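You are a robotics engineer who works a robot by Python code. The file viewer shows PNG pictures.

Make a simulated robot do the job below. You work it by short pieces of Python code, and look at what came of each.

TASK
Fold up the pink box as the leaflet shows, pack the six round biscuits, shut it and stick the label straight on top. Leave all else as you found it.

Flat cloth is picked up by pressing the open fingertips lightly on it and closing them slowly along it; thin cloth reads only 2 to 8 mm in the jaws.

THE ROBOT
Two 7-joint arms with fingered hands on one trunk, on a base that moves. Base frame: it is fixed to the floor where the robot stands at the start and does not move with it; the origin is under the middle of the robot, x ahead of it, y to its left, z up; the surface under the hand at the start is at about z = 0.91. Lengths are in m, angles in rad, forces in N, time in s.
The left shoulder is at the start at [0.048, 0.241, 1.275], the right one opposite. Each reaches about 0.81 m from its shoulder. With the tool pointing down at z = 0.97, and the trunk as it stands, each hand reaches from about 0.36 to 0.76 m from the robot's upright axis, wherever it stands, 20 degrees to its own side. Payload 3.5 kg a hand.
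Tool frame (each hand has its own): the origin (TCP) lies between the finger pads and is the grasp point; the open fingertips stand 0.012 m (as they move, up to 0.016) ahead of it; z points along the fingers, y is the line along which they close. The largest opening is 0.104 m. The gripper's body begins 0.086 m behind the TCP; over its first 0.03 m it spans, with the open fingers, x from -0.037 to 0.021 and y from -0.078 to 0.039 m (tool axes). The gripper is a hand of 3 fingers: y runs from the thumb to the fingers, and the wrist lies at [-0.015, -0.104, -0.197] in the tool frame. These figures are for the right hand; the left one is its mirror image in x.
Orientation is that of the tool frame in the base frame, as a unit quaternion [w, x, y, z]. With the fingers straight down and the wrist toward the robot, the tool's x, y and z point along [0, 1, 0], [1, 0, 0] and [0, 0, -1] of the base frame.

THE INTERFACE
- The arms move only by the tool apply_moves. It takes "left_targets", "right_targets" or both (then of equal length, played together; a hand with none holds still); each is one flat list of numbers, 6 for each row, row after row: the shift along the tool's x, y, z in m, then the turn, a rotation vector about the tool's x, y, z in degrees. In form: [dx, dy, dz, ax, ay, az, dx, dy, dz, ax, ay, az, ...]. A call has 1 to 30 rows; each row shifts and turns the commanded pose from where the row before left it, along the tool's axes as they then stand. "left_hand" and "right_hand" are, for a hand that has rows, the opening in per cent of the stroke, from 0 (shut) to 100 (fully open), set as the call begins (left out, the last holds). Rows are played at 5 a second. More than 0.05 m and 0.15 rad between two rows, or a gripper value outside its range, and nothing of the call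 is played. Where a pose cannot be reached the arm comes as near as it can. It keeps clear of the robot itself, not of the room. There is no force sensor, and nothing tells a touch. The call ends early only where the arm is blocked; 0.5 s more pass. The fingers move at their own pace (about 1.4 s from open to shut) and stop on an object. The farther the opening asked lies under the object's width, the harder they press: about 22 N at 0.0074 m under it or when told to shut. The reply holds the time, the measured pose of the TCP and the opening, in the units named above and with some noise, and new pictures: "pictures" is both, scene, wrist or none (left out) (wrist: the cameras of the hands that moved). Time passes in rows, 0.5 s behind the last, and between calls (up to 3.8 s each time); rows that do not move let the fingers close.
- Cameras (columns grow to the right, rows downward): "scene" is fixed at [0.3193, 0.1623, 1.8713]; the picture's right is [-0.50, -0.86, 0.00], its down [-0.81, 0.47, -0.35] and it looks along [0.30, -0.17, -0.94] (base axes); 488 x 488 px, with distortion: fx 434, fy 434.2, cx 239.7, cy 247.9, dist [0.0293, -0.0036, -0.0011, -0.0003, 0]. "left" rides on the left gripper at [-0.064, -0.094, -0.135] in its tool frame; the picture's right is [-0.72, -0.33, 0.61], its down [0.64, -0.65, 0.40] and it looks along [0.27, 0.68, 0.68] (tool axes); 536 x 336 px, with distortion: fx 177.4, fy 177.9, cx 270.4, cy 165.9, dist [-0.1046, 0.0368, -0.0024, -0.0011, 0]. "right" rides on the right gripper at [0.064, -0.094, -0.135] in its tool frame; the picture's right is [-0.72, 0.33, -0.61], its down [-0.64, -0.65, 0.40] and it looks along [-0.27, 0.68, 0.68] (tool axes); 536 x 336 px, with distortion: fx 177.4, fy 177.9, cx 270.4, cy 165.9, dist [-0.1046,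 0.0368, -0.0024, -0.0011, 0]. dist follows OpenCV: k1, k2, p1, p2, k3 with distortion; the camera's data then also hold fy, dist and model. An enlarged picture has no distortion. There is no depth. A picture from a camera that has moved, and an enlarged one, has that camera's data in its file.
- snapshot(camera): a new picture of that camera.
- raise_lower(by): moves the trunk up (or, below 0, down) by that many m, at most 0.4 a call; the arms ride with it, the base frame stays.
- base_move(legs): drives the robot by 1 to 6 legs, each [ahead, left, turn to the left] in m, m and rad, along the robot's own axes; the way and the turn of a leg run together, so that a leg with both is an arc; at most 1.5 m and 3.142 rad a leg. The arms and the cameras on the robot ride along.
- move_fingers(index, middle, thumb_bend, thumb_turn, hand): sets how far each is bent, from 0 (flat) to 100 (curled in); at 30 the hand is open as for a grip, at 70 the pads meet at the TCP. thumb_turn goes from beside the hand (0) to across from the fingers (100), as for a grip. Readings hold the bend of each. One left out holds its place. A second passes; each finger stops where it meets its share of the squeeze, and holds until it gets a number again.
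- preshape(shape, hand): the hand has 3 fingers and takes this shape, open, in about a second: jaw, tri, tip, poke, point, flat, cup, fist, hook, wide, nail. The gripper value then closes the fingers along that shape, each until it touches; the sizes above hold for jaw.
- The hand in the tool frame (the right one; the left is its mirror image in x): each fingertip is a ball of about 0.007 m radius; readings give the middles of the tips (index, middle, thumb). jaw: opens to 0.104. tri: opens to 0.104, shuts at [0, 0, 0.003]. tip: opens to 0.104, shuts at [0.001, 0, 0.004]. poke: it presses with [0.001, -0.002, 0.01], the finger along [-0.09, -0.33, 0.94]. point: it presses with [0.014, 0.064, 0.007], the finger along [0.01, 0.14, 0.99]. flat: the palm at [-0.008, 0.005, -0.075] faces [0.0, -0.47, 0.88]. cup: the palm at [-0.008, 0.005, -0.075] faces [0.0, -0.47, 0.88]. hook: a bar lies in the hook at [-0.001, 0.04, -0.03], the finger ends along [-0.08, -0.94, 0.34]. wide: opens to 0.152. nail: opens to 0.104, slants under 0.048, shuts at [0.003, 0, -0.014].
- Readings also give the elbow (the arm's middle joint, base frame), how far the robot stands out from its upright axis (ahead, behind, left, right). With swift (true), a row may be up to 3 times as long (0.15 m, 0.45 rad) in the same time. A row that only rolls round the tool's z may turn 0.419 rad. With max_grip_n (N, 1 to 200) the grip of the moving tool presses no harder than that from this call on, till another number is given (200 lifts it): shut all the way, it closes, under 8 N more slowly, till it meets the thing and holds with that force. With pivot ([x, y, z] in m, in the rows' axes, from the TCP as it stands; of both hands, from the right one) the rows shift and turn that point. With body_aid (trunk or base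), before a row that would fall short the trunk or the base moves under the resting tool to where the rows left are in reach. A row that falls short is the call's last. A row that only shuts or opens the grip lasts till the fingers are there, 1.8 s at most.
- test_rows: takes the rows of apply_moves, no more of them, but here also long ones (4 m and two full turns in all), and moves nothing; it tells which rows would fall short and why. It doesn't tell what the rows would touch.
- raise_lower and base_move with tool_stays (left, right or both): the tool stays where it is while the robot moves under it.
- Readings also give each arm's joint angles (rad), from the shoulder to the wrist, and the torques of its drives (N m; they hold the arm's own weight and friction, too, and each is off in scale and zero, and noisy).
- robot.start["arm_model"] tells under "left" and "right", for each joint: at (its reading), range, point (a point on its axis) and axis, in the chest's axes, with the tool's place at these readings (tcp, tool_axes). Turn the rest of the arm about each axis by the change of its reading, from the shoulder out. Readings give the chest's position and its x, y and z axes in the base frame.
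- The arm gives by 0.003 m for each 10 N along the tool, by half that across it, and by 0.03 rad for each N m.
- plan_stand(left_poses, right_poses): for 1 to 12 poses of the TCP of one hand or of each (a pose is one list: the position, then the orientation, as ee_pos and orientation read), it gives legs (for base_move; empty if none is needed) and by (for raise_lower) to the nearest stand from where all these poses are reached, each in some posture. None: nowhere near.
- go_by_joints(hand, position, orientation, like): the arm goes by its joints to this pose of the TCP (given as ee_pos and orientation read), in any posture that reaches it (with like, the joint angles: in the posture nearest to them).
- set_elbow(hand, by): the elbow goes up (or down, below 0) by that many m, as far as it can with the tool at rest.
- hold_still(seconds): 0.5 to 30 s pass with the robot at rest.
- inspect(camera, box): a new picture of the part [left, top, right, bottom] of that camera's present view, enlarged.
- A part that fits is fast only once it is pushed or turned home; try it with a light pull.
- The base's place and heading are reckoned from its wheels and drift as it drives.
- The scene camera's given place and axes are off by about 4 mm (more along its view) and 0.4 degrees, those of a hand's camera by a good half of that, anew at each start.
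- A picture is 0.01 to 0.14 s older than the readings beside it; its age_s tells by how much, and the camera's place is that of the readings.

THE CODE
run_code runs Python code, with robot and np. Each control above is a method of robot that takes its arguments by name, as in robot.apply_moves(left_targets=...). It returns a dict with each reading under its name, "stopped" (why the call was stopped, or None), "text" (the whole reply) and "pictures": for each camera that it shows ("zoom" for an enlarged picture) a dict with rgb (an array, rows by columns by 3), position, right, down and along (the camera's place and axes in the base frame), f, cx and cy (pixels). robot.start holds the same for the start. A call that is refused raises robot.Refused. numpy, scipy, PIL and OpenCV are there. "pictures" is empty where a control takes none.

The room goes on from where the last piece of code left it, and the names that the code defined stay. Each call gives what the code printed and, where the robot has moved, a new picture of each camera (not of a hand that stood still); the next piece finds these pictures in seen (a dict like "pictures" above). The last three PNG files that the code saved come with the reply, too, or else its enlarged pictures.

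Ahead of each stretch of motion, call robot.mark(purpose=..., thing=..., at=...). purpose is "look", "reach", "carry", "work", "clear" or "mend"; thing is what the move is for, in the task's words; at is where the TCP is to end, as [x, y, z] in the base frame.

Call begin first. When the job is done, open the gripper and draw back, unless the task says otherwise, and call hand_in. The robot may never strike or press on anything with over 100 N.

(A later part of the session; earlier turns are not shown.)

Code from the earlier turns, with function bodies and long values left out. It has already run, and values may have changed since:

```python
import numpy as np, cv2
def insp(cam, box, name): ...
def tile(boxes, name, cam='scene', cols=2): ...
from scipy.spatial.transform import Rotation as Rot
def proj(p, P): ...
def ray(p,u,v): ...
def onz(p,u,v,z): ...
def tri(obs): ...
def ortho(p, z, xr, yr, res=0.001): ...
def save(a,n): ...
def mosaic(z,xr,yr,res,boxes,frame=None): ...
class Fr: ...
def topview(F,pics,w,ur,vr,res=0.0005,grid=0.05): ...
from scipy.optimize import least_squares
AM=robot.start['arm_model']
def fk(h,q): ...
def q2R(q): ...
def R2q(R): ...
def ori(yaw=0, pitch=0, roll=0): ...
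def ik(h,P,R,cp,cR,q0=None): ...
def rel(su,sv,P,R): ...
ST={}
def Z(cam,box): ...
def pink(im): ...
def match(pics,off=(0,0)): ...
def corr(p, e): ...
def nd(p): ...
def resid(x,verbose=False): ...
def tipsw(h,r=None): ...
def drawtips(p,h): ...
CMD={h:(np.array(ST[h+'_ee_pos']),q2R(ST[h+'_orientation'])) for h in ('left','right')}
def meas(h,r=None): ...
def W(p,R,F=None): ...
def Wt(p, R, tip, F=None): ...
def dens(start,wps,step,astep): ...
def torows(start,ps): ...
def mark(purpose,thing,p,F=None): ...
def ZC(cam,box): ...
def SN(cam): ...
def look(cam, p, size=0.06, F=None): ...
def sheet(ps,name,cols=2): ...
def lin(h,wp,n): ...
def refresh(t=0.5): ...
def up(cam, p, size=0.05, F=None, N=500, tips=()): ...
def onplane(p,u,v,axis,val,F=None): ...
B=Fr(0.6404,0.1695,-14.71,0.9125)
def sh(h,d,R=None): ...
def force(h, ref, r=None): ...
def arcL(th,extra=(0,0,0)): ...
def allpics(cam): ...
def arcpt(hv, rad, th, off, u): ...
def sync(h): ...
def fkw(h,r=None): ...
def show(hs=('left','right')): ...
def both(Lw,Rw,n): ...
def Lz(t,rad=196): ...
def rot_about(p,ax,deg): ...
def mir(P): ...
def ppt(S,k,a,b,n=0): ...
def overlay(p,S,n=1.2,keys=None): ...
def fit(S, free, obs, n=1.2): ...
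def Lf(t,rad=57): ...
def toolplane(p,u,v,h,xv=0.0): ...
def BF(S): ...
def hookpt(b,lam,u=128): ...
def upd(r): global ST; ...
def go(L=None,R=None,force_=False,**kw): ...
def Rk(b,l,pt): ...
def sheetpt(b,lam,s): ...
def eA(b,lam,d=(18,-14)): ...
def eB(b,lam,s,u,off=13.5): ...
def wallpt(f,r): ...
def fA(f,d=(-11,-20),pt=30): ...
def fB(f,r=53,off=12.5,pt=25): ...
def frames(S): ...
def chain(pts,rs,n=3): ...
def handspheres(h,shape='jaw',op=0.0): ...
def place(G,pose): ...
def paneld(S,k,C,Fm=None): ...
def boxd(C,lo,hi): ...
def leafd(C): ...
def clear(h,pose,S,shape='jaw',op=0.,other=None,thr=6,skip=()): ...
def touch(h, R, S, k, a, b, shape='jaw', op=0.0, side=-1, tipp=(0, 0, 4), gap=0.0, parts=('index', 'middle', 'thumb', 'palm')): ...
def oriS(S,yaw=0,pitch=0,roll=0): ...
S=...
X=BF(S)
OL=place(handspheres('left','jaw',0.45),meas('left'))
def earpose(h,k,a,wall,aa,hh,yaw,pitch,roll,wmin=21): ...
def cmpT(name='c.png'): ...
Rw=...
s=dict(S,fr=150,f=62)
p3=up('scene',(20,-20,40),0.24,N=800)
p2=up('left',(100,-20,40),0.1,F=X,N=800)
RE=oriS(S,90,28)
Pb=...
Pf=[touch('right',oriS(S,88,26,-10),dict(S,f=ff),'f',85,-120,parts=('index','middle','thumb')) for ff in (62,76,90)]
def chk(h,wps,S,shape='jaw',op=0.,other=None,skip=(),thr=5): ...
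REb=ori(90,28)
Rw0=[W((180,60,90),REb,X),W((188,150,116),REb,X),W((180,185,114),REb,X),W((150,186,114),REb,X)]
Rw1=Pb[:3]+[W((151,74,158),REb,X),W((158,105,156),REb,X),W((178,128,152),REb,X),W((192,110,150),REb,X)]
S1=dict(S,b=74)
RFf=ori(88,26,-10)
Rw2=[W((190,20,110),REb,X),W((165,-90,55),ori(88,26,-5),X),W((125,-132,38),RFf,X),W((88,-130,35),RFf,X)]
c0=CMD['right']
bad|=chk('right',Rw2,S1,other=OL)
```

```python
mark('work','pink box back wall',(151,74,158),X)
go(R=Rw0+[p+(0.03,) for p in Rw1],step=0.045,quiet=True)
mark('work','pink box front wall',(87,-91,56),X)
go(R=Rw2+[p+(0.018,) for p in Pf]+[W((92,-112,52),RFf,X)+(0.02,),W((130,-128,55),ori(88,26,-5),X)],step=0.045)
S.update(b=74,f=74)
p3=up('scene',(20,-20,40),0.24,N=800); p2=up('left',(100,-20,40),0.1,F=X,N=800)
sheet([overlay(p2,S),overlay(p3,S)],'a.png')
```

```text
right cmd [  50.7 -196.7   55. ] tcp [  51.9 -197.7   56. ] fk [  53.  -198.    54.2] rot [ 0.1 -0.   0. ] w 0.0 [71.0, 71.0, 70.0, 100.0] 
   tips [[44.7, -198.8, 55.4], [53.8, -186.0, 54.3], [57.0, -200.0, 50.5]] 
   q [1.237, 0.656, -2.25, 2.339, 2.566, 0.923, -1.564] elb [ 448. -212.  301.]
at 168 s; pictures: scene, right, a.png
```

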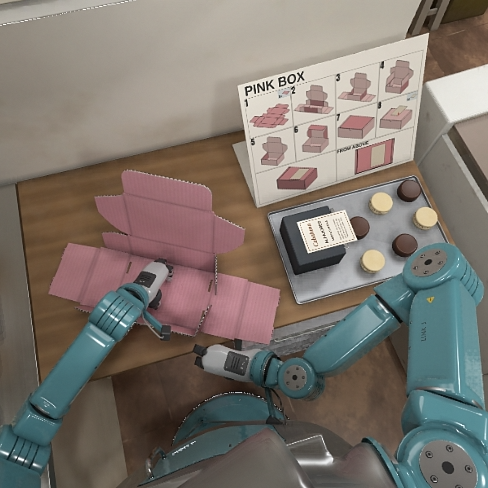

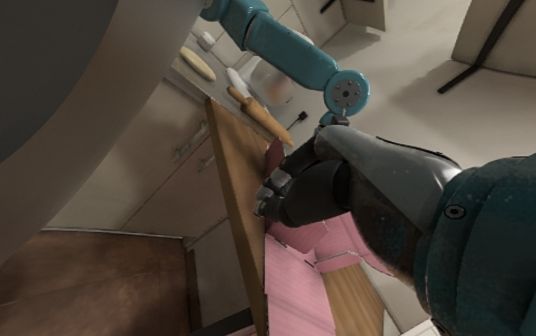

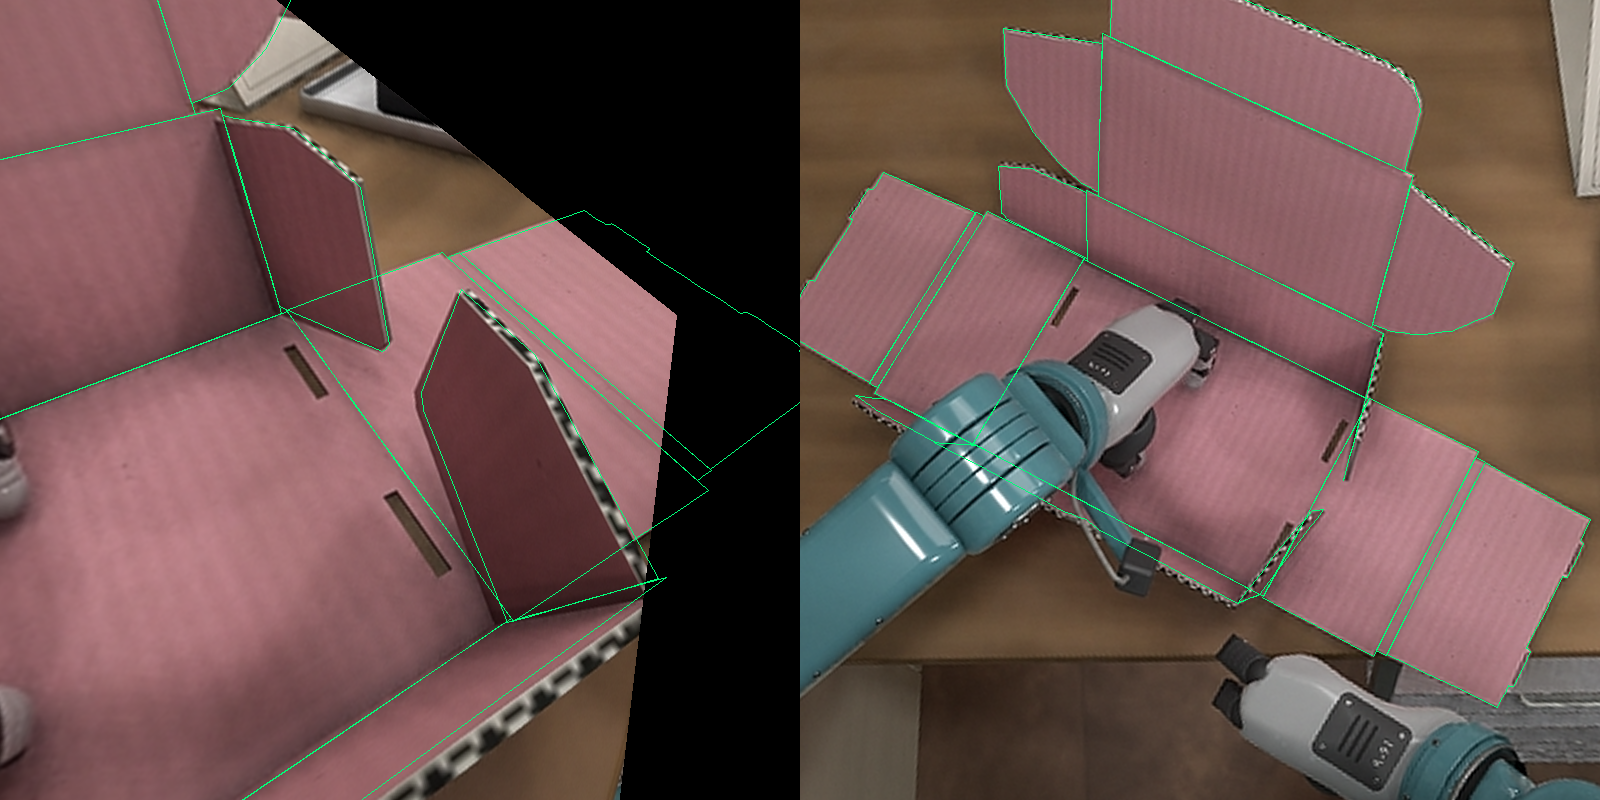

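```python
S.update(b=73.5,f=73,fr=80)
mark('reach','pink box right side wall',(375,-52,0),X)
Rw=[W((240,-125,60),ori(88,20,0),X),W((345,-70,45),ori(88,12,0),X),W((378,-52,15),ori(88,10,0),X)]
chk('right',Rw,S,other=OL)
pL=X.b(CMD['left'][0])*1000; RLc=X.R.T@CMD['left'][1]; print(pL)
Lw=[W(pL+[0,0,22],RLc,X)+(0.012,),W((-48,-1,24),ori(0,0),X)+(0.025,),W((-48,-1,3),ori(0,0),X)+(0.008,)]
go(L=Lw,R=Rw)
upd(robot.move_fingers(index=3,middle=3,thumb_bend=50,hand='right')); print(ST['right_bend'],ST['right_fingertips'])
p3=up('scene',(100,-60,40),0.3,N=800); p2=up('right',(270,-40,20),0.12,F=X,N=800,tips=['right'])
sheet([overlay(p2,S),overlay(p3,S)],'a.png')
```

```text
[-6.1642 -4.0073  2.    ]
NOT RUN: 8 rows: right hand would fall short: row 6 (row 6: joint 3, 5 at its end (1 is at the shoulder); short by 0.021 m and 0.035 rad; another posture of the arm reaches the last pose; with body_aid the robot looks for a place from which the rows are in reach)
left fingertips at the last pose, as now bent (base frame): [[0.67, 0.186, 0.912], [0.681, 0.199, 0.912], [0.63, 0.234, 0.914]]
right fingertips at the last pose, as now bent (base frame): [[0.322, -0.057, 0.926], [0.332, -0.07, 0.924], [0.317, -0.069, 0.924]]

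Traceback (most recent call last):
  File "code89", line 8, in <module>
    go(L=Lw,R=Rw)
    ~~^^^^^^^^^^^
  File "code55", line 10, in go
    print('NOT RUN:',buf.getvalue()); raise RuntimeError('out of reach')
                                      ^^^^^^^^^^^^^^^^^^^^^^^^^^^^^^^^^^
RuntimeError: out of reach
at 168 s; pictures: scene
```

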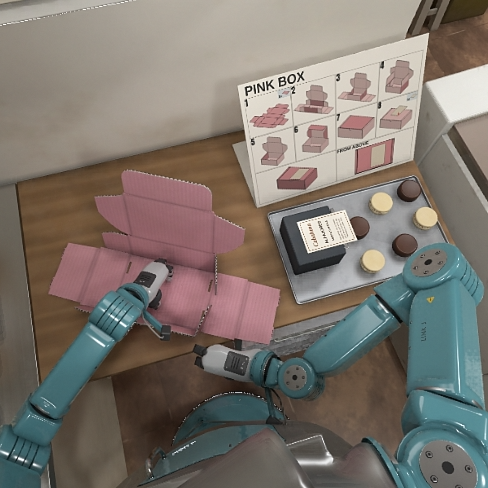

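```python
def chest(): return np.array(ST['chest position']),np.array(ST['chest axes']).T
def selfmotion(h,pose,q0,n=14,d=0.12):
    cp,cR=chest(); m=AM[h]; lo,hi=np.array(m['range']).T; Pc=cR.T@(pose[0]-cp); Rc=cR.T@pose[1]; q=np.array(q0); out=[]
    for i in range(n):
        q3=q[2]+d
        def f(x):
            p,R,_=fk(h,x); return np.r_[(p-Pc)*100,Rot.from_matrix(Rc.T@R).as_rotvec()*20,(x[2]-q3)*5,0.01*(x-q)]
        q=least_squares(f,q).x; print(np.round(q,2),'margin %.2f'%np.min(np.minimum(q-lo,hi-q)),np.round(B.b(cR@fk(h,q)[2][3]+cp)*1000))
selfmotion('right',meas('right'),ST['right_joint angles'],n=12,d=0.15)
cp,cR=chest()
for P,R in [((378,-52,15),ori(88,10)),((340,-52,-45),ori(88,10)),((150,0,140),ori(90,20)),((80,0,70),ori(90,20)),((100,0,28),ori(90,0))]:
    q,e,mg,pts_=ik('right',*W(P,R,X),cp,cR); print(P,np.round(q,2),round(mg,2),np.round(B.b(pts_[3])*1000))
```

```text
[ 1.11  0.72 -2.1   2.34  2.62  0.86 -1.71] margin 0.17 [ 463. -235.  282.]
[ 0.97  0.77 -1.95  2.34  2.67  0.8  -1.85] margin 0.17 [ 473. -259.  263.]
[ 0.83  0.8  -1.8   2.34  2.74  0.76 -1.99] margin 0.12 [ 479. -282.  246.]
[ 0.7   0.82 -1.65  2.34  2.81  0.72 -2.14] margin 0.05 [ 482. -305.  231.]
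[ 0.56  0.82 -1.5   2.34  2.89  0.69 -2.28] margin -0.03 [ 482. -327.  216.]
[ 0.42  0.8  -1.35  2.34  2.98  0.67 -2.44] margin -0.12 [ 479. -351.  202.]
[ 0.28  0.77 -1.2   2.34  3.08  0.66 -2.62] margin -0.22 [ 473. -376.  188.]
[ 0.15  0.73 -1.05  2.34  3.19  0.66 -2.81] margin -0.33 [ 463. -402.  174.]
[ 0.01  0.66 -0.9   2.34  3.32  0.67 -3.03] margin -0.46 [ 447. -431.  161.]
[-0.12  0.56 -0.75  2.34  3.45  0.71 -3.26] margin -0.59 [ 424. -463.  148.]
[-0.24  0.42 -0.6   2.34  3.58  0.78 -3.52] margin -0.72 [ 388. -498.  137.]
[-0.36  0.23 -0.45  2.34  3.69  0.89 -3.8 ] margin -0.82 [ 337. -533.  131.]
(378, -52, 15) [-0.59  1.6  -0.41  2.27  0.12 -0.    0.63] 0.25 [ 583. -420.  396.]
(340, -52, -45) [ 0.42  1.33 -1.43  2.1   0.29 -0.08  0.4 ] 0.42 [ 567. -401.  322.]
(150, 0, 140) [ 0.3   0.65 -0.45  2.24  1.04 -1.08 -0.26] 0.27 [ 454. -353.  180.]
(80, 0, 70) [ 0.39  0.49 -0.69  1.96  0.89 -0.9  -0.31] 0.56 [ 408. -327.  162.]
(100, 0, 28) [ 0.56  0.46 -0.87  1.86  0.78 -1.18 -0.14] 0.65 [ 395. -286.  178.]
at 168 s; pictures: none, as the robot has not moved
```

```python
Rw=[W((190,-110,68),ori(90,22,0),X),W((235,-20,70),ori(100,14,0),X)]
chk('right',Rw,S,other=OL)
go(L=Lw,R=Rw)
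selfmotion('right',meas('right'),ST['right_joint angles'],n=10,d=0.15)
```

```text
left cmd [-44.1   0.3   3. ] tcp [-44.2   3.9  12. ] fk [-42.9   3.4  12.5] rot [-0.1 -0.2  0. ] w 0.0472 [53.0, 52.0, 51.0, 100.0] 
   tips [[-24.9, 26.7, 7.8], [-38.6, 36.5, 8.0], [-61.0, -24.0, 9.6]] 
   q [0.56, 0.417, -0.819, 1.733, 0.44, -1.164, 0.36] elb [-303. -279.  172.]
right cmd [ 194.7 -152.6   70. ] tcp [ 195.5 -153.7   69.3] fk [ 196.6 -152.6   69.3] rot [-0.1 -0.2  0.2] w 0.0 [71.0, 71.0, 70.0, 100.0] 
   tips [[189.0, -156.6, 67.9], [195.0, -142.2, 65.8], [201.9, -155.4, 65.1]] 
   q [1.808, 1.033, -2.531, 2.199, 2.665, 0.024, -1.532] elb [ 530. -270.  423.]
[ 1.69  1.1  -2.38  2.2   4.35  0.08 -3.26] margin -1.49 [ 542. -284.  404.]
[ 1.57  1.15 -2.23  2.2   4.5   0.16 -3.44] margin -1.64 [ 548. -296.  389.]
[ 1.45  1.18 -2.08  2.2   4.54  0.22 -3.5 ] margin -1.67 [ 552. -306.  376.]
[ 1.32  1.2  -1.93  2.2   4.55  0.27 -3.54] margin -1.69 [ 554. -315.  364.]
[ 1.19  1.21 -1.78  2.2   4.55  0.32 -3.57] margin -1.69 [ 555. -323.  353.]
[ 1.06  1.22 -1.63  2.2   4.55  0.37 -3.59] margin -1.69 [ 556. -331.  343.]
[ 0.93  1.22 -1.48  2.2   4.55  0.42 -3.61] margin -1.69 [ 556. -338.  332.]
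[ 0.8   1.21 -1.33  2.2   4.55  0.47 -3.63] margin -1.69 [ 555. -346.  322.]
[ 0.67  1.2  -1.18  2.2   4.54  0.52 -3.65] margin -1.68 [ 553. -353.  310.]
[ 0.54  1.17 -1.03  2.2   4.53  0.58 -3.67] margin -1.67 [ 551. -362.  298.]
at 170 s; pictures: scene, right, left
```

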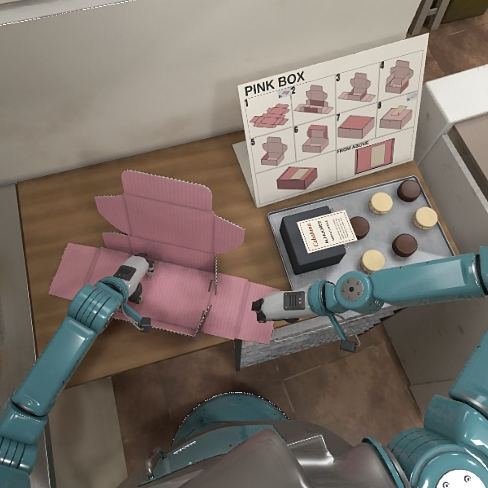

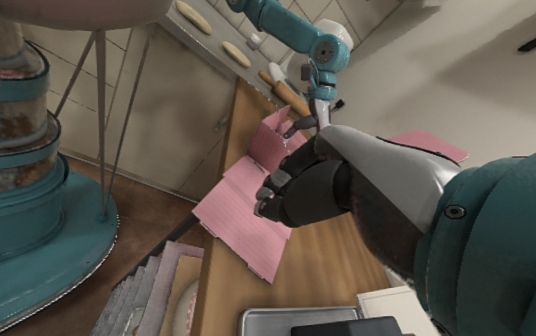

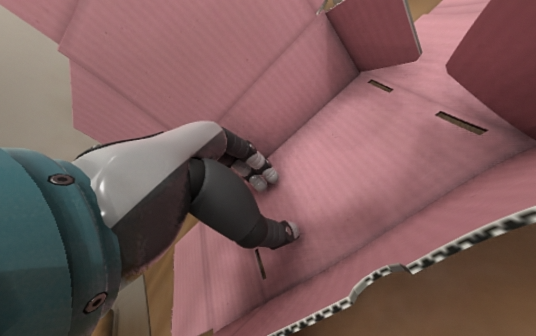

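```python
OL=place(handspheres('left','jaw',0.45),meas('left'))
tgt=W((318,-214,20),ori(80,10))
cp,cR=chest(); qn,e,mg,pts_=ik('right',*tgt,cp,cR,q0=[0.4,0.8,-0.7,2.0,1.3,-0.7,-0.4]); print(np.round(qn,2),e,mg,np.round(B.b(pts_[3])*1000))
q0=np.array(ST['right_joint angles'])
for t in np.linspace(0,1,9):
    p,R,pp=fk('right',q0+(qn-q0)*t); pose=(cR@p+cp,cR@R); print(np.round(B.b(pose[0])*1000),np.round(B.b(cR@pp[3]+cp)*1000),clear('right',pose,S,other=OL,thr=15))
selfmotion('right',tgt,qn,n=4,d=0.15)
```

```text
[-0.4   1.09 -0.04  2.04  1.74 -0.97 -1.3 ] 9.279110309947209e-07 0.47058768408089424 [ 549. -475.  275.]
[ 197. -153.   69.] [ 533. -270.  422.] []
[ 146. -172.   80.] [ 531. -270.  381.] []
[ 115. -184.   93.] [ 530. -281.  343.] []
[ 104. -189.  102.] [ 531. -301.  310.] []
[ 112. -188.  101.] [ 532. -330.  283.] []
[ 139. -185.   89.] [ 535. -364.  266.] []
[ 183. -185.   68.] [ 539. -401.  259.] []
[ 243. -194.   43.] [ 544. -439.  262.] []
[ 318. -214.   20.] [ 549. -475.  275.] []
[-0.38  0.86  0.11  2.04  1.6  -1.22 -1.28] margin 0.47 [ 512. -496.  226.]
[-0.31  0.59  0.26  2.04  1.44 -1.52 -1.29] margin 0.47 [ 454. -502.  173.]
[-0.21  0.32  0.41  2.04  1.27 -1.81 -1.36] margin 0.20 [ 387. -487.  134.]
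[-0.09  0.1   0.56  2.04  1.08 -2.06 -1.47] margin -0.05 [ 326. -458.  115.]
at 170 s; pictures: none, as the robot has not moved
```

```python
mark('reach','pink box right side wall',(318,-214,20))
r=upd(robot.go_by_joints(hand='right',position=[float(a) for a in tgt[0]],orientation=R2q(tgt[1]),like=[float(a) for a in qn])); print(r['stopped'])
CMD['right']=tgt
upd(robot.move_fingers(index=3,middle=3,thumb_bend=50,hand='right')); show(('right',)); print(ST['right_fingertips'])
p3=up('scene',(100,-100,40),0.3,N=800); p2=up('right',(220,-190,20),0.1,N=800,tips=['right'])
sheet([overlay(p2,S),overlay(p3,S)],'a.png')
```

```text
None
right cmd [ 318. -214.   20.] tcp [ 317.9 -212.7   19.6] fk [ 317.4 -213.6   19.6] rot [0.  0.2 0. ] w 0.0672 [36.0, 34.0, 50.0, 100.0] 
   tips [[269.1, -211.4, 21.5], [267.8, -192.5, 18.4], [350.6, -215.4, 10.1]] 
   q [-0.4, 1.091, -0.037, 2.039, 1.749, -0.97, -1.311] elb [ 547. -475.  275.]
[[0.0071, 0.0479, 0.0067], [-0.0112, 0.0518, 0.0106], [-0.003, -0.0338, 0.0036]]
at 175 s; pictures: scene, right, a.png
```

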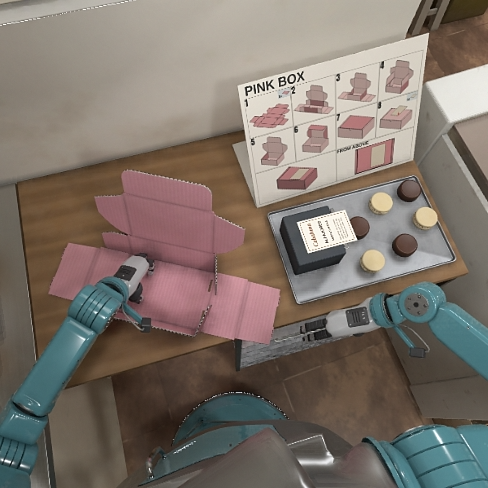

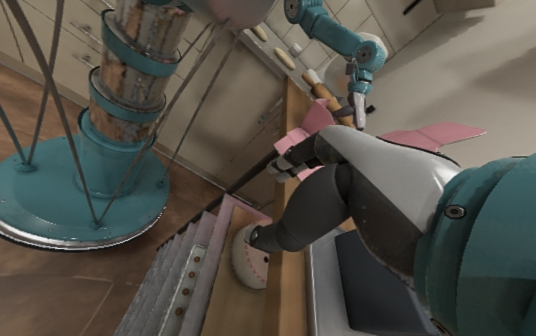

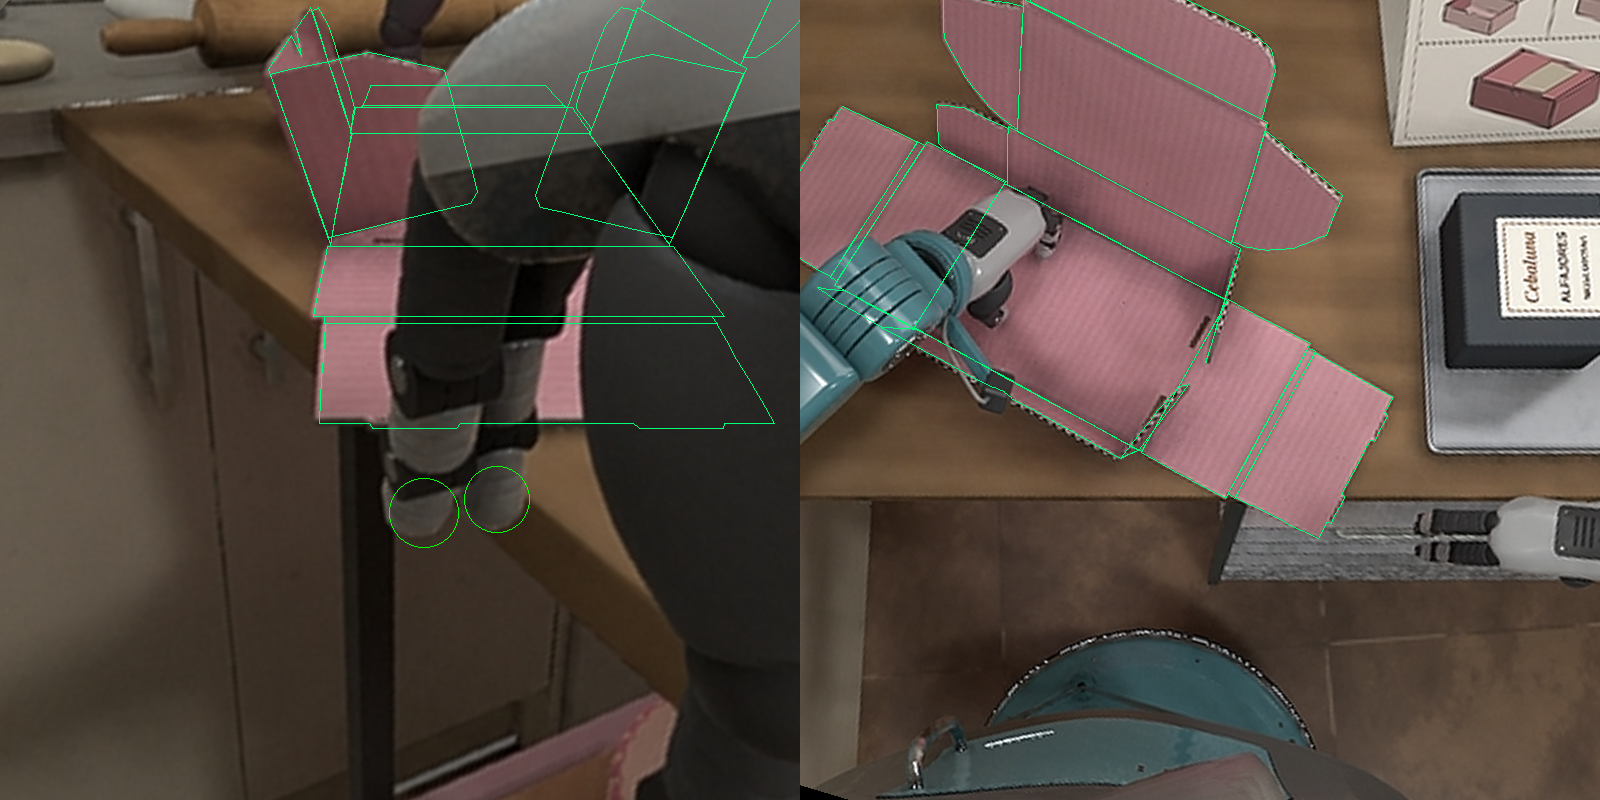

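```python
refresh(); show(('right',)); print(ST['right_fingertips'])
p3=up('scene',(240,-200,20),0.12,N=700,tips=['right']); p2=up('left',(240,-200,20),0.1,N=700,tips=['right'])
sheet([p2,p3],'a.png')
```

```text
right cmd [ 318. -214.   20.] tcp [ 317.9 -212.7   19.5] fk [ 317.4 -213.6   19.6] rot [0.  0.2 0. ] w 0.074 [33.0, 19.0, 48.0, 100.0] 
   tips [[262.7, -211.6, 25.7], [244.2, -189.1, 31.3], [350.6, -215.4, 10.0]] 
   q [-0.4, 1.091, -0.037, 2.039, 1.749, -0.97, -1.311] elb [ 547. -475.  275.]
[[0.0085, 0.0548, 0.0036], [-0.0105, 0.0776, 0.002], [-0.003, -0.0338, 0.0036]]
left point not in view 81865.4168534001 -49751.57517690632
at 176 s; pictures: scene, right, a.png
```

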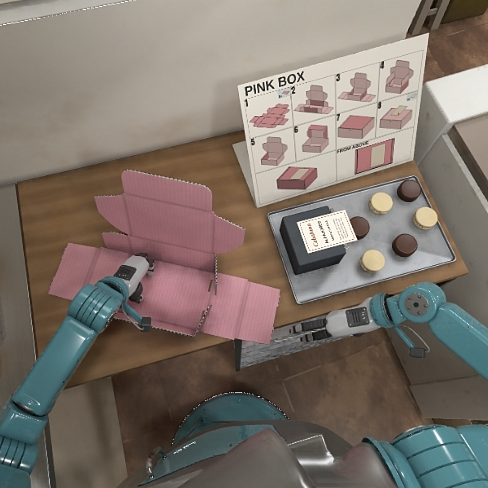

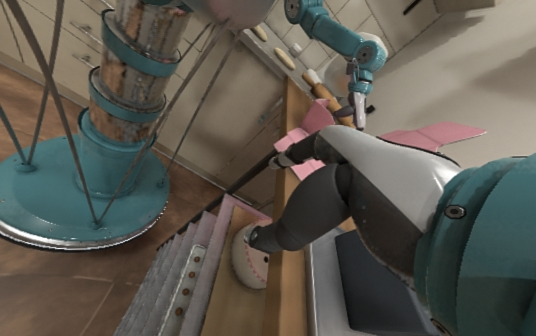

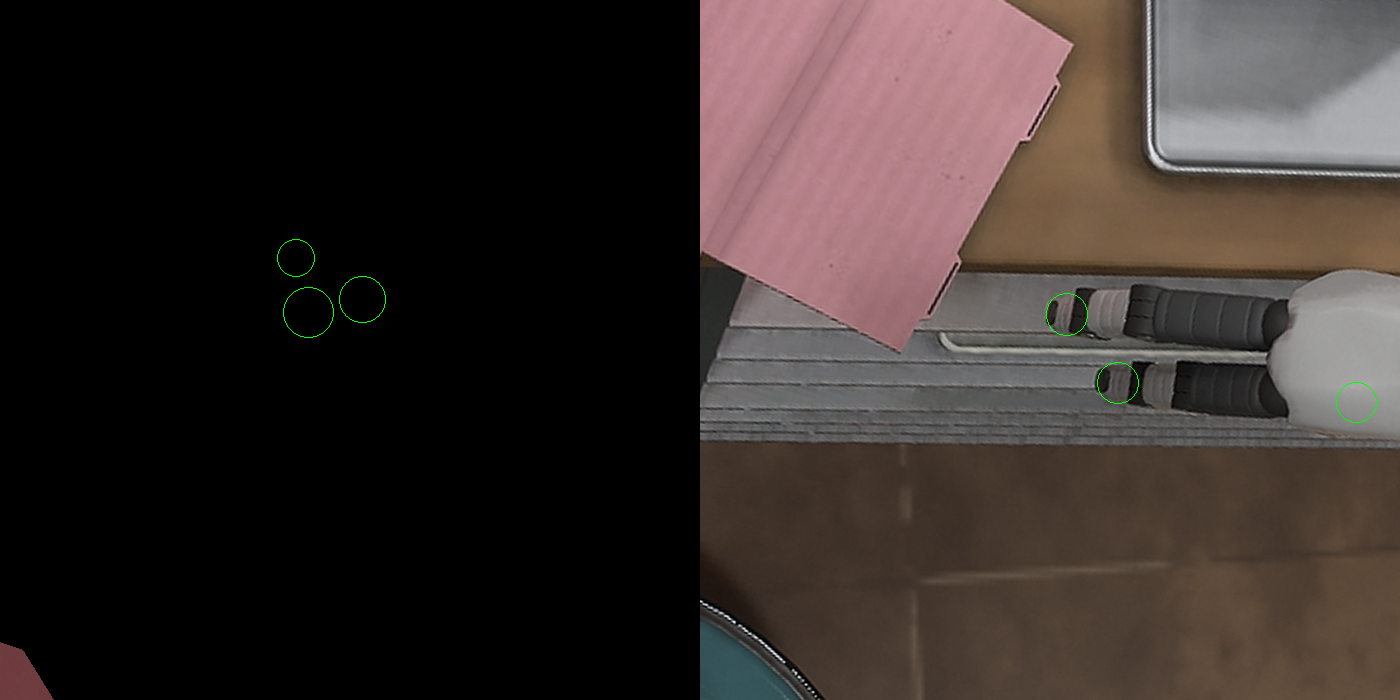

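```python
refresh(2.0); print(ST['right_bend'],ST['right_fingertips'])
p3=up('scene',(240,-200,20),0.12,N=700,tips=['right']); p2=up('right',(230,-200,30),0.08,N=700,tips=['right'])
sheet([p2,p3],'a.png')
```

```text
[16.0, 3.0, 40.0, 100.0] [[0.0097, 0.0773, -0.0053], [-0.0112, 0.1018, -0.0156], [-0.003, -0.0319, 0.0012]]
at 178 s; pictures: scene, right, a.png
```

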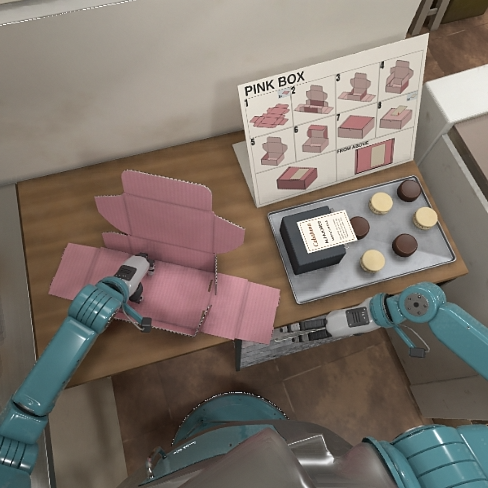

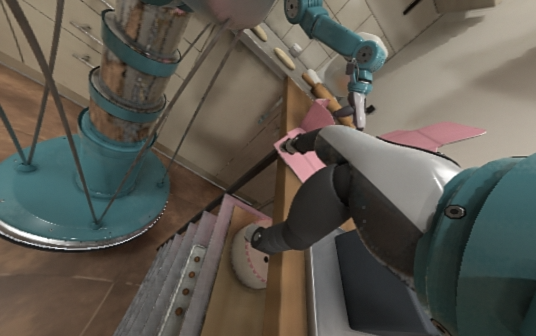

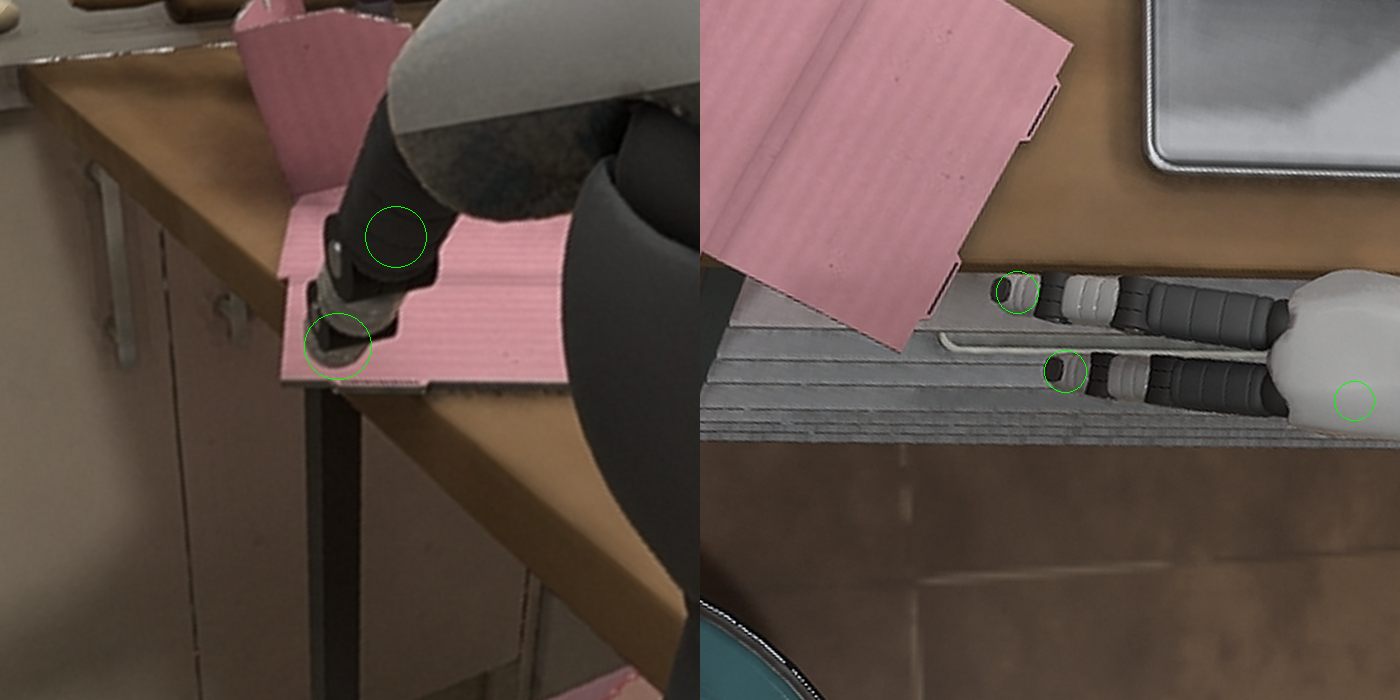

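```python
MT=np.array([-11.2,101.8,-15.6])
def sidept(S,side,t1,t2,t3,a,b,off):
    k='r' if side>0 else 'l'; s=dict(S); s[k+'1']=t1; s[k+'2']=t2; s[k+'3']=t3
    return ppt(s,k+('3' if a>183.5 else '1'),side*a,b,-off)
Re=ori(80,20)
e0=sidept(S,1,0,0,0,239,-53,21); print(e0)
mark('work','pink box right side wall',e0+[70,0,0])
Rw=[Wt((232,-188,-20),Re,MT),Wt(e0+[0,-1,0],Re,MT)+(0.015,)]
Rw+=[Wt(sidept(S,1,t,t/10,t/10,a,b,off),ori(yw,20),MT)+(0.018,) for t,a,b,off,yw in [(5,238,-52,12,80),(12,237,-48,10,77),(24,236,-38,9,72)]]
go(R=Rw); print(ST['right_fingertips'])
s=dict(S,r1=24,r2=2,r3=2)
p3=up('scene',(100,-100,40),0.2,N=800,tips=['right']); p2=up('left',(180,0,40),0.12,F=X,N=800,tips=['right'])
sheet([overlay(p2,s),overlay(p3,s)],'a.png')
```

```text
[ 182.3044 -183.4834  -20.3   ]
right cmd [ 261.8 -203.3    1.8] tcp [ 263.2 -202.6    0.6] fk [ 262.3 -202.1    1.9] rot [0. 0. 0.] w 0.1197 [3.0, 2.0, 32.0, 100.0] 
   tips [[182.9, -188.9, 52.4], [180.2, -164.7, 51.9], [295.3, -218.6, -16.3]] 
   q [-0.38, 0.89, -0.105, 2.014, 1.714, -0.862, -1.325] elb [ 512. -494.  225.]
[[0.0117, 0.0935, -0.021], [-0.0105, 0.1027, -0.0171], [0.0053, -0.0391, 0.0037]]
left point not in view 678.5260036675834 -152.28525818252038
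at 181 s; pictures: scene, right, a.png
```

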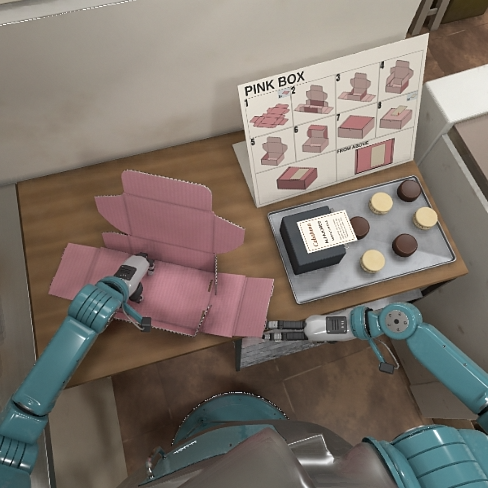

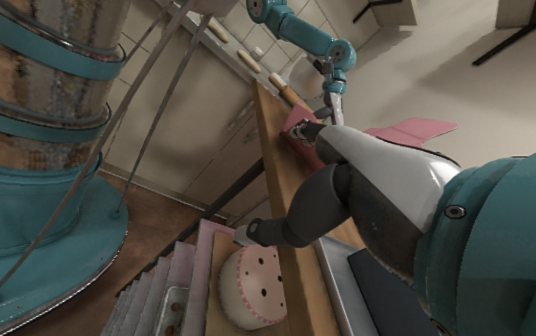

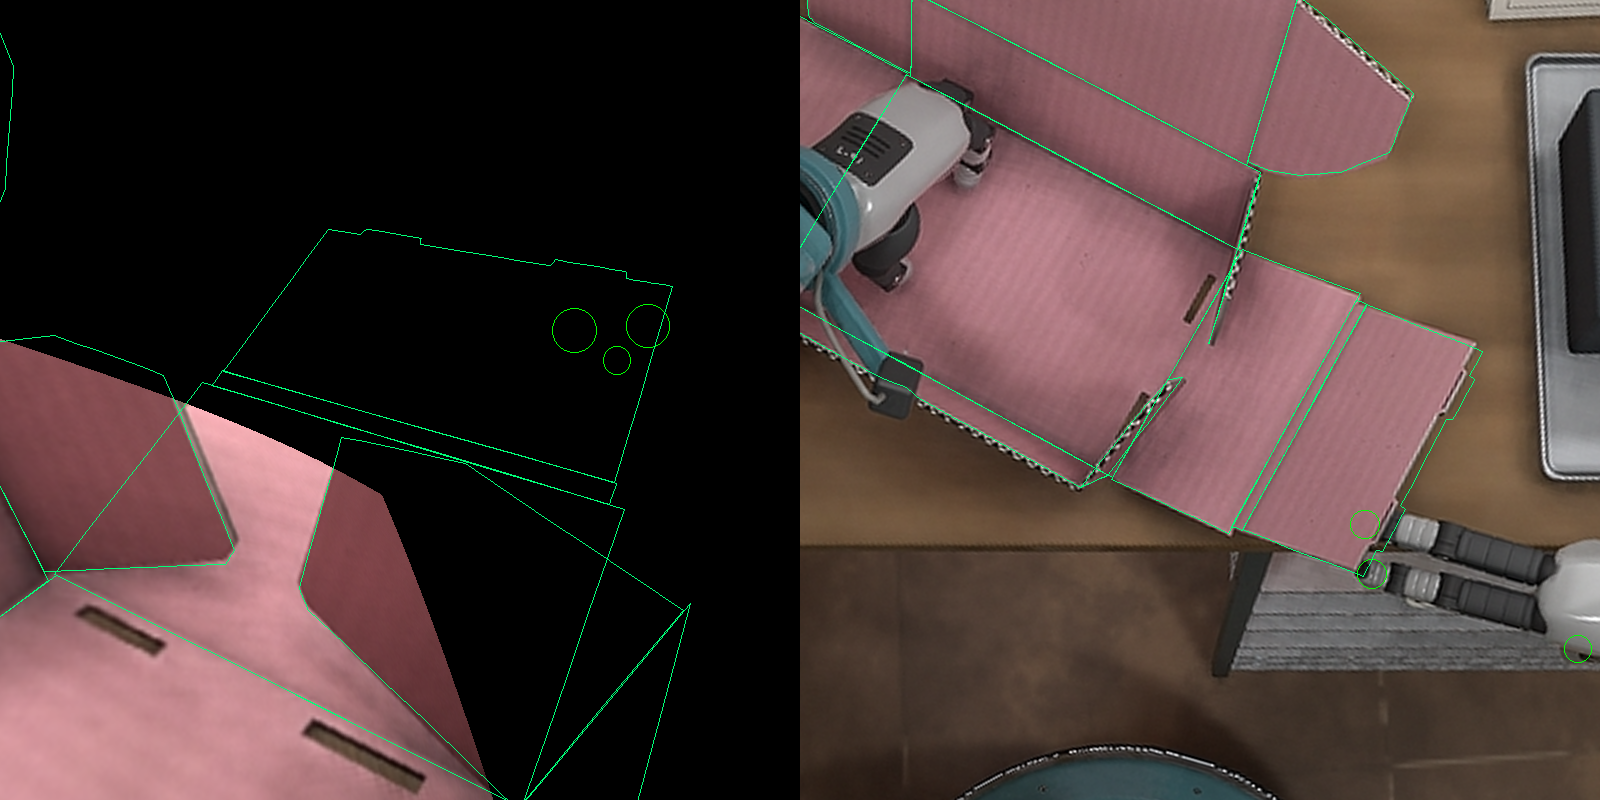

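```python
S['r1']=26; S['r2']=3; S['r3']=3
ps=SN('scene'); pl=SN('left'); pr=SN('right')
from PIL import Image
a=np.array(Image.fromarray(ps['rgb']).resize((976,976),Image.LANCZOS))
save(a,'a.png')
z=robot.inspect(camera='scene',box=[100,150,340,390])['pictures']['zoom']
save(overlay(z,S),'b.png')
sheet([pl,pr,overlay(pl,S),overlay(pr,S)],'c.png')
```

```text
at 181 s; pictures: a.png, b.png, c.png
```

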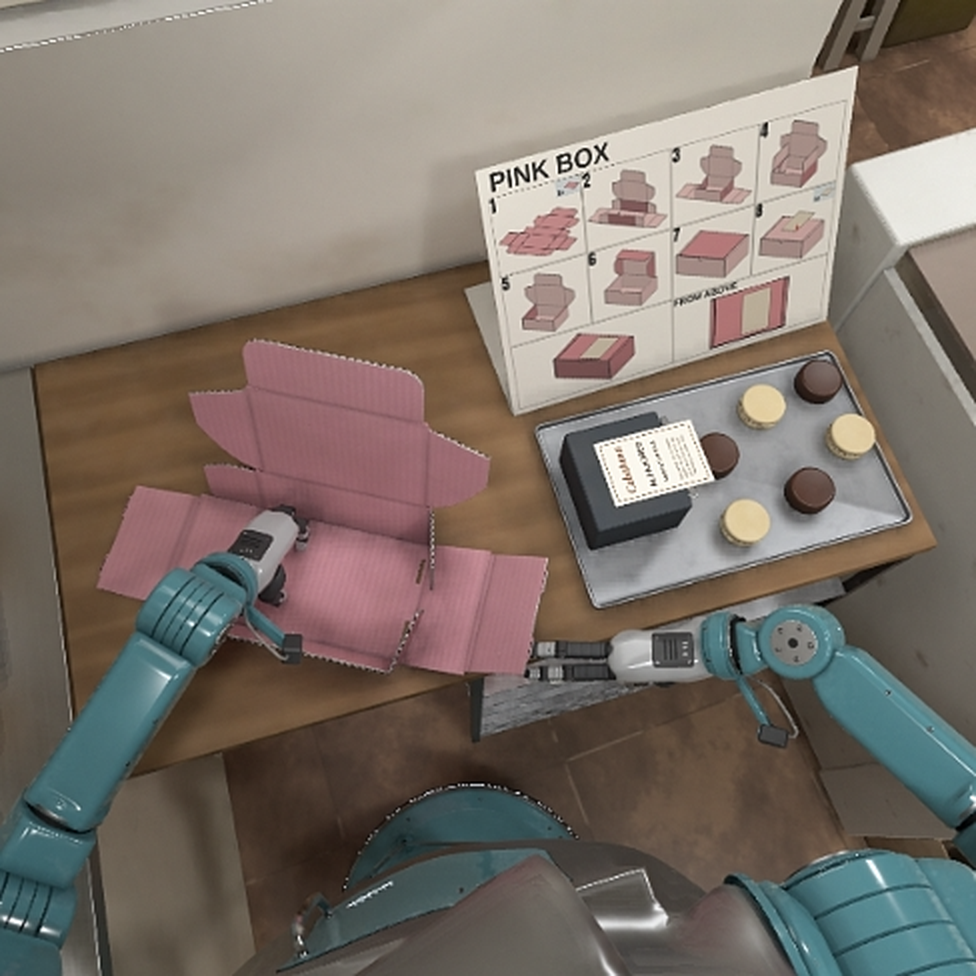

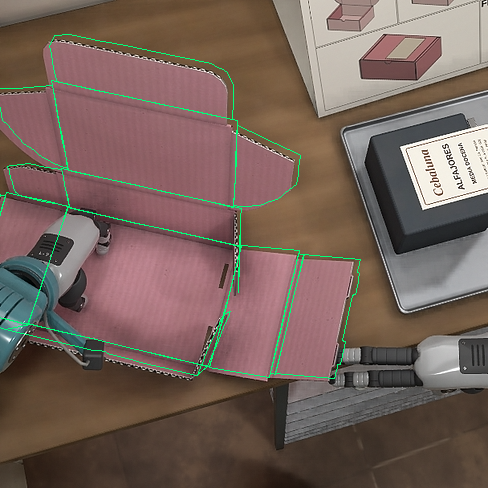

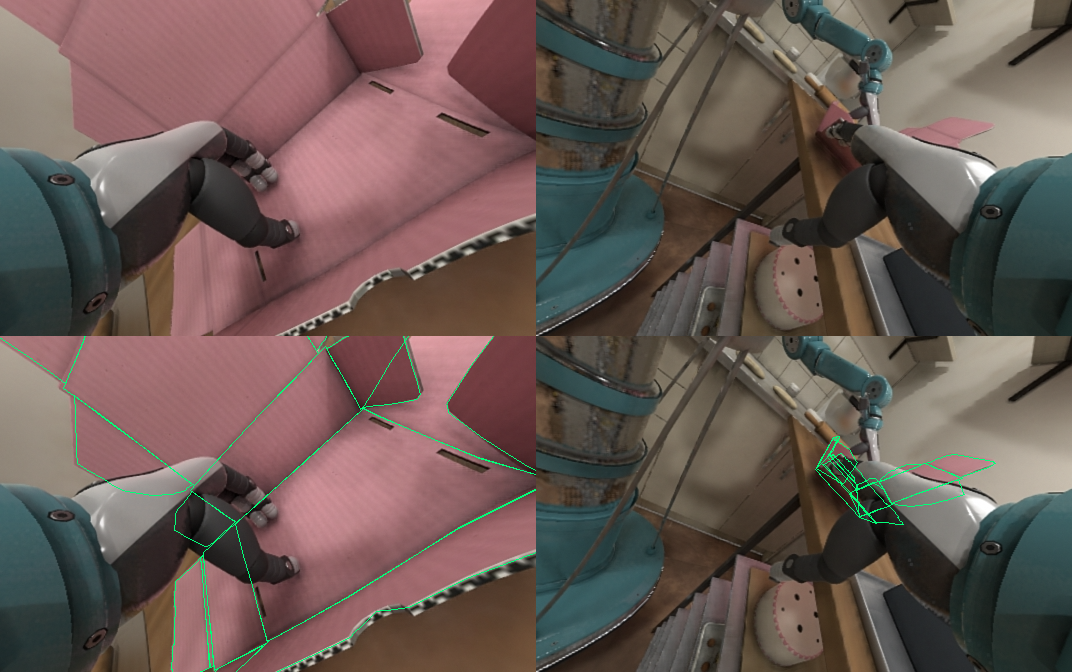

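```python
X=BF(S)
cur=CMD['right']
tip=X.b(cur[0]+cur[1]@(MT/1000))*1000
print('tip box',tip, ST['right_fingertips'], ST['right_bend'])
wps=[]
for t,a,b,yaw in [(34,238,-34,70),(45,235,-26,67),(57,234,-18,64),(70,234,-12,62),(80,234,-10,61.2)]:
    p=sidept(S,1,t,t/9,t/9,a,b,9)
    w_=Wt(p,ori(yaw,20),MT); wps.append(w_)
    th=B.b(w_[0]+w_[1]@(np.array([5,-39,4])/1000))*1000
    print(t,np.round(X.b(B.w(p/1000))*1000),'tcp',np.round(B.b(w_[0])*1000),'thumb',np.round(th))
go(R=wps,test=True,step=0.02)
# jaw poses
def wallpose(phi,pitch,op,rc=52,r1=90,uT=112.5,vb=0,side=1):
    pass
for p_,pit in [((100,0,105),35),((84,0,88),30),((81,0,74),20),((79,0,50),8),((88,0,32),3),((99.5,0,24),0)]:
    w_=W(p_,ori(90,pit),X); print(p_,robot.test_rows(right_targets=torows(CMD['right'],[wps[-1],w_]))['text'][:200])
```

```text
tip box [227.3927 -38.      51.2547] [[0.0117, 0.0935, -0.021], [-0.0105, 0.1027, -0.0171], [0.0053, -0.0391, 0.0037]] [3.0, 2.0, 32.0, 100.0]
34 [217. -34.  76.] tcp [ 253. -198.   26.] thumb [ 285. -214.    9.]
45 [197. -26.  96.] tcp [ 238. -185.   46.] thumb [ 268. -204.   29.]
57 [173. -18. 114.] tcp [ 218. -171.   64.] thumb [ 247. -191.   47.]
70 [144. -12. 127.] tcp [ 193. -154.   78.] thumb [ 222. -175.   61.]
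80 [119. -10. 133.] tcp [ 172. -141.   83.] thumb [ 200. -163.   66.]
10 rows: every row is in reach
right fingertips at the last pose, as now bent (base frame): [[0.507, 0.105, 1.048], [0.532, 0.098, 1.05], [0.432, 0.017, 0.979]]
(100, 0, 105) every row is in reach
right fingertips at the last pose, as now bent (base frame): [[0.587, 0.158, 1.088], [0.611, 0.15, 1.094], [0.527, 0.086, 0.992]]
(84, 0, 88) every row is in reach
right fingertips at the last pose, as now bent (base frame): [[0.602, 0.174, 1.065], [0.627, 0.167, 1.07], [0.536, 0.096, 0.978]]
(81, 0, 74) every row is in reach
right fingertips at the last pose, as now bent (base frame): [[0.611, 0.184, 1.038], [0.636, 0.177, 1.04], [0.536, 0.096, 0.97]]
(79, 0, 50) every row is in reach
right fingertips at the last pose, as now bent (base frame): [[0.619, 0.192, 0.996], [0.644, 0.185, 0.996], [0.535, 0.095, 0.953]]
(88, 0, 32) every row is in reach
right fingertips at the last pose, as now bent (base frame): [[0.614, 0.187, 0.971], [0.639, 0.18, 0.969], [0.529, 0.088, 0.939]]
(99.5, 0, 24) every row is in reach
right fingertips at the last pose, as now bent (base frame): [[0.607, 0.18, 0.958], [0.632, 0.172, 0.956], [0.521, 0.08, 0.933]]
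at 181 s; pictures: scene
```

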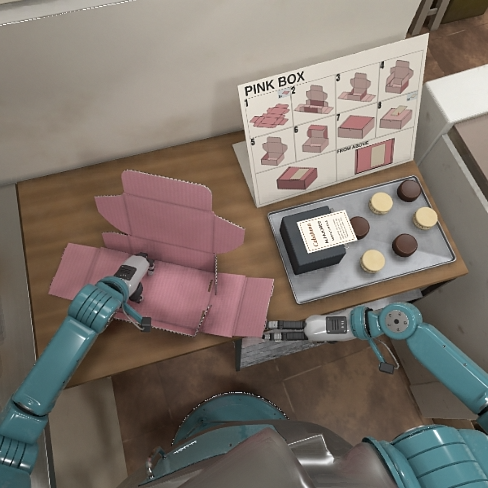

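```python
mark('work','pink box: right side wall up',B.b(wps[-1][0])*1000)
r=go(R=wps,step=0.016)
v1=up('scene',(110,0,70),0.12,X); v2=up('left',(100,0,60),0.12,X); v3=up('right',(100,0,70),0.12,X)
S2=dict(S); S2.update(r1=80,r2=9,r3=9)
sheet([v1,v2,v3,overlay(v1,S2),overlay(v2,S2),overlay(v3,S2)],'a.png',3)
```

```text
right cmd [ 171.9 -141.5   83.3] tcp [ 170.8 -142.7   84.9] fk [ 171.3 -141.8   84.7] rot [0.2 0.2 0.1] w 0.1179 [3.0, 2.0, 56.0, 100.0] 
   tips [[94.6, -114.4, 136.9], [91.9, -97.4, 134.5], [198.1, -164.3, 69.6]] 
   q [-0.049, 0.763, -0.305, 2.281, 1.121, -0.895, -0.494] elb [ 482. -432.  186.]
at 184 s; pictures: scene, right, a.png
```

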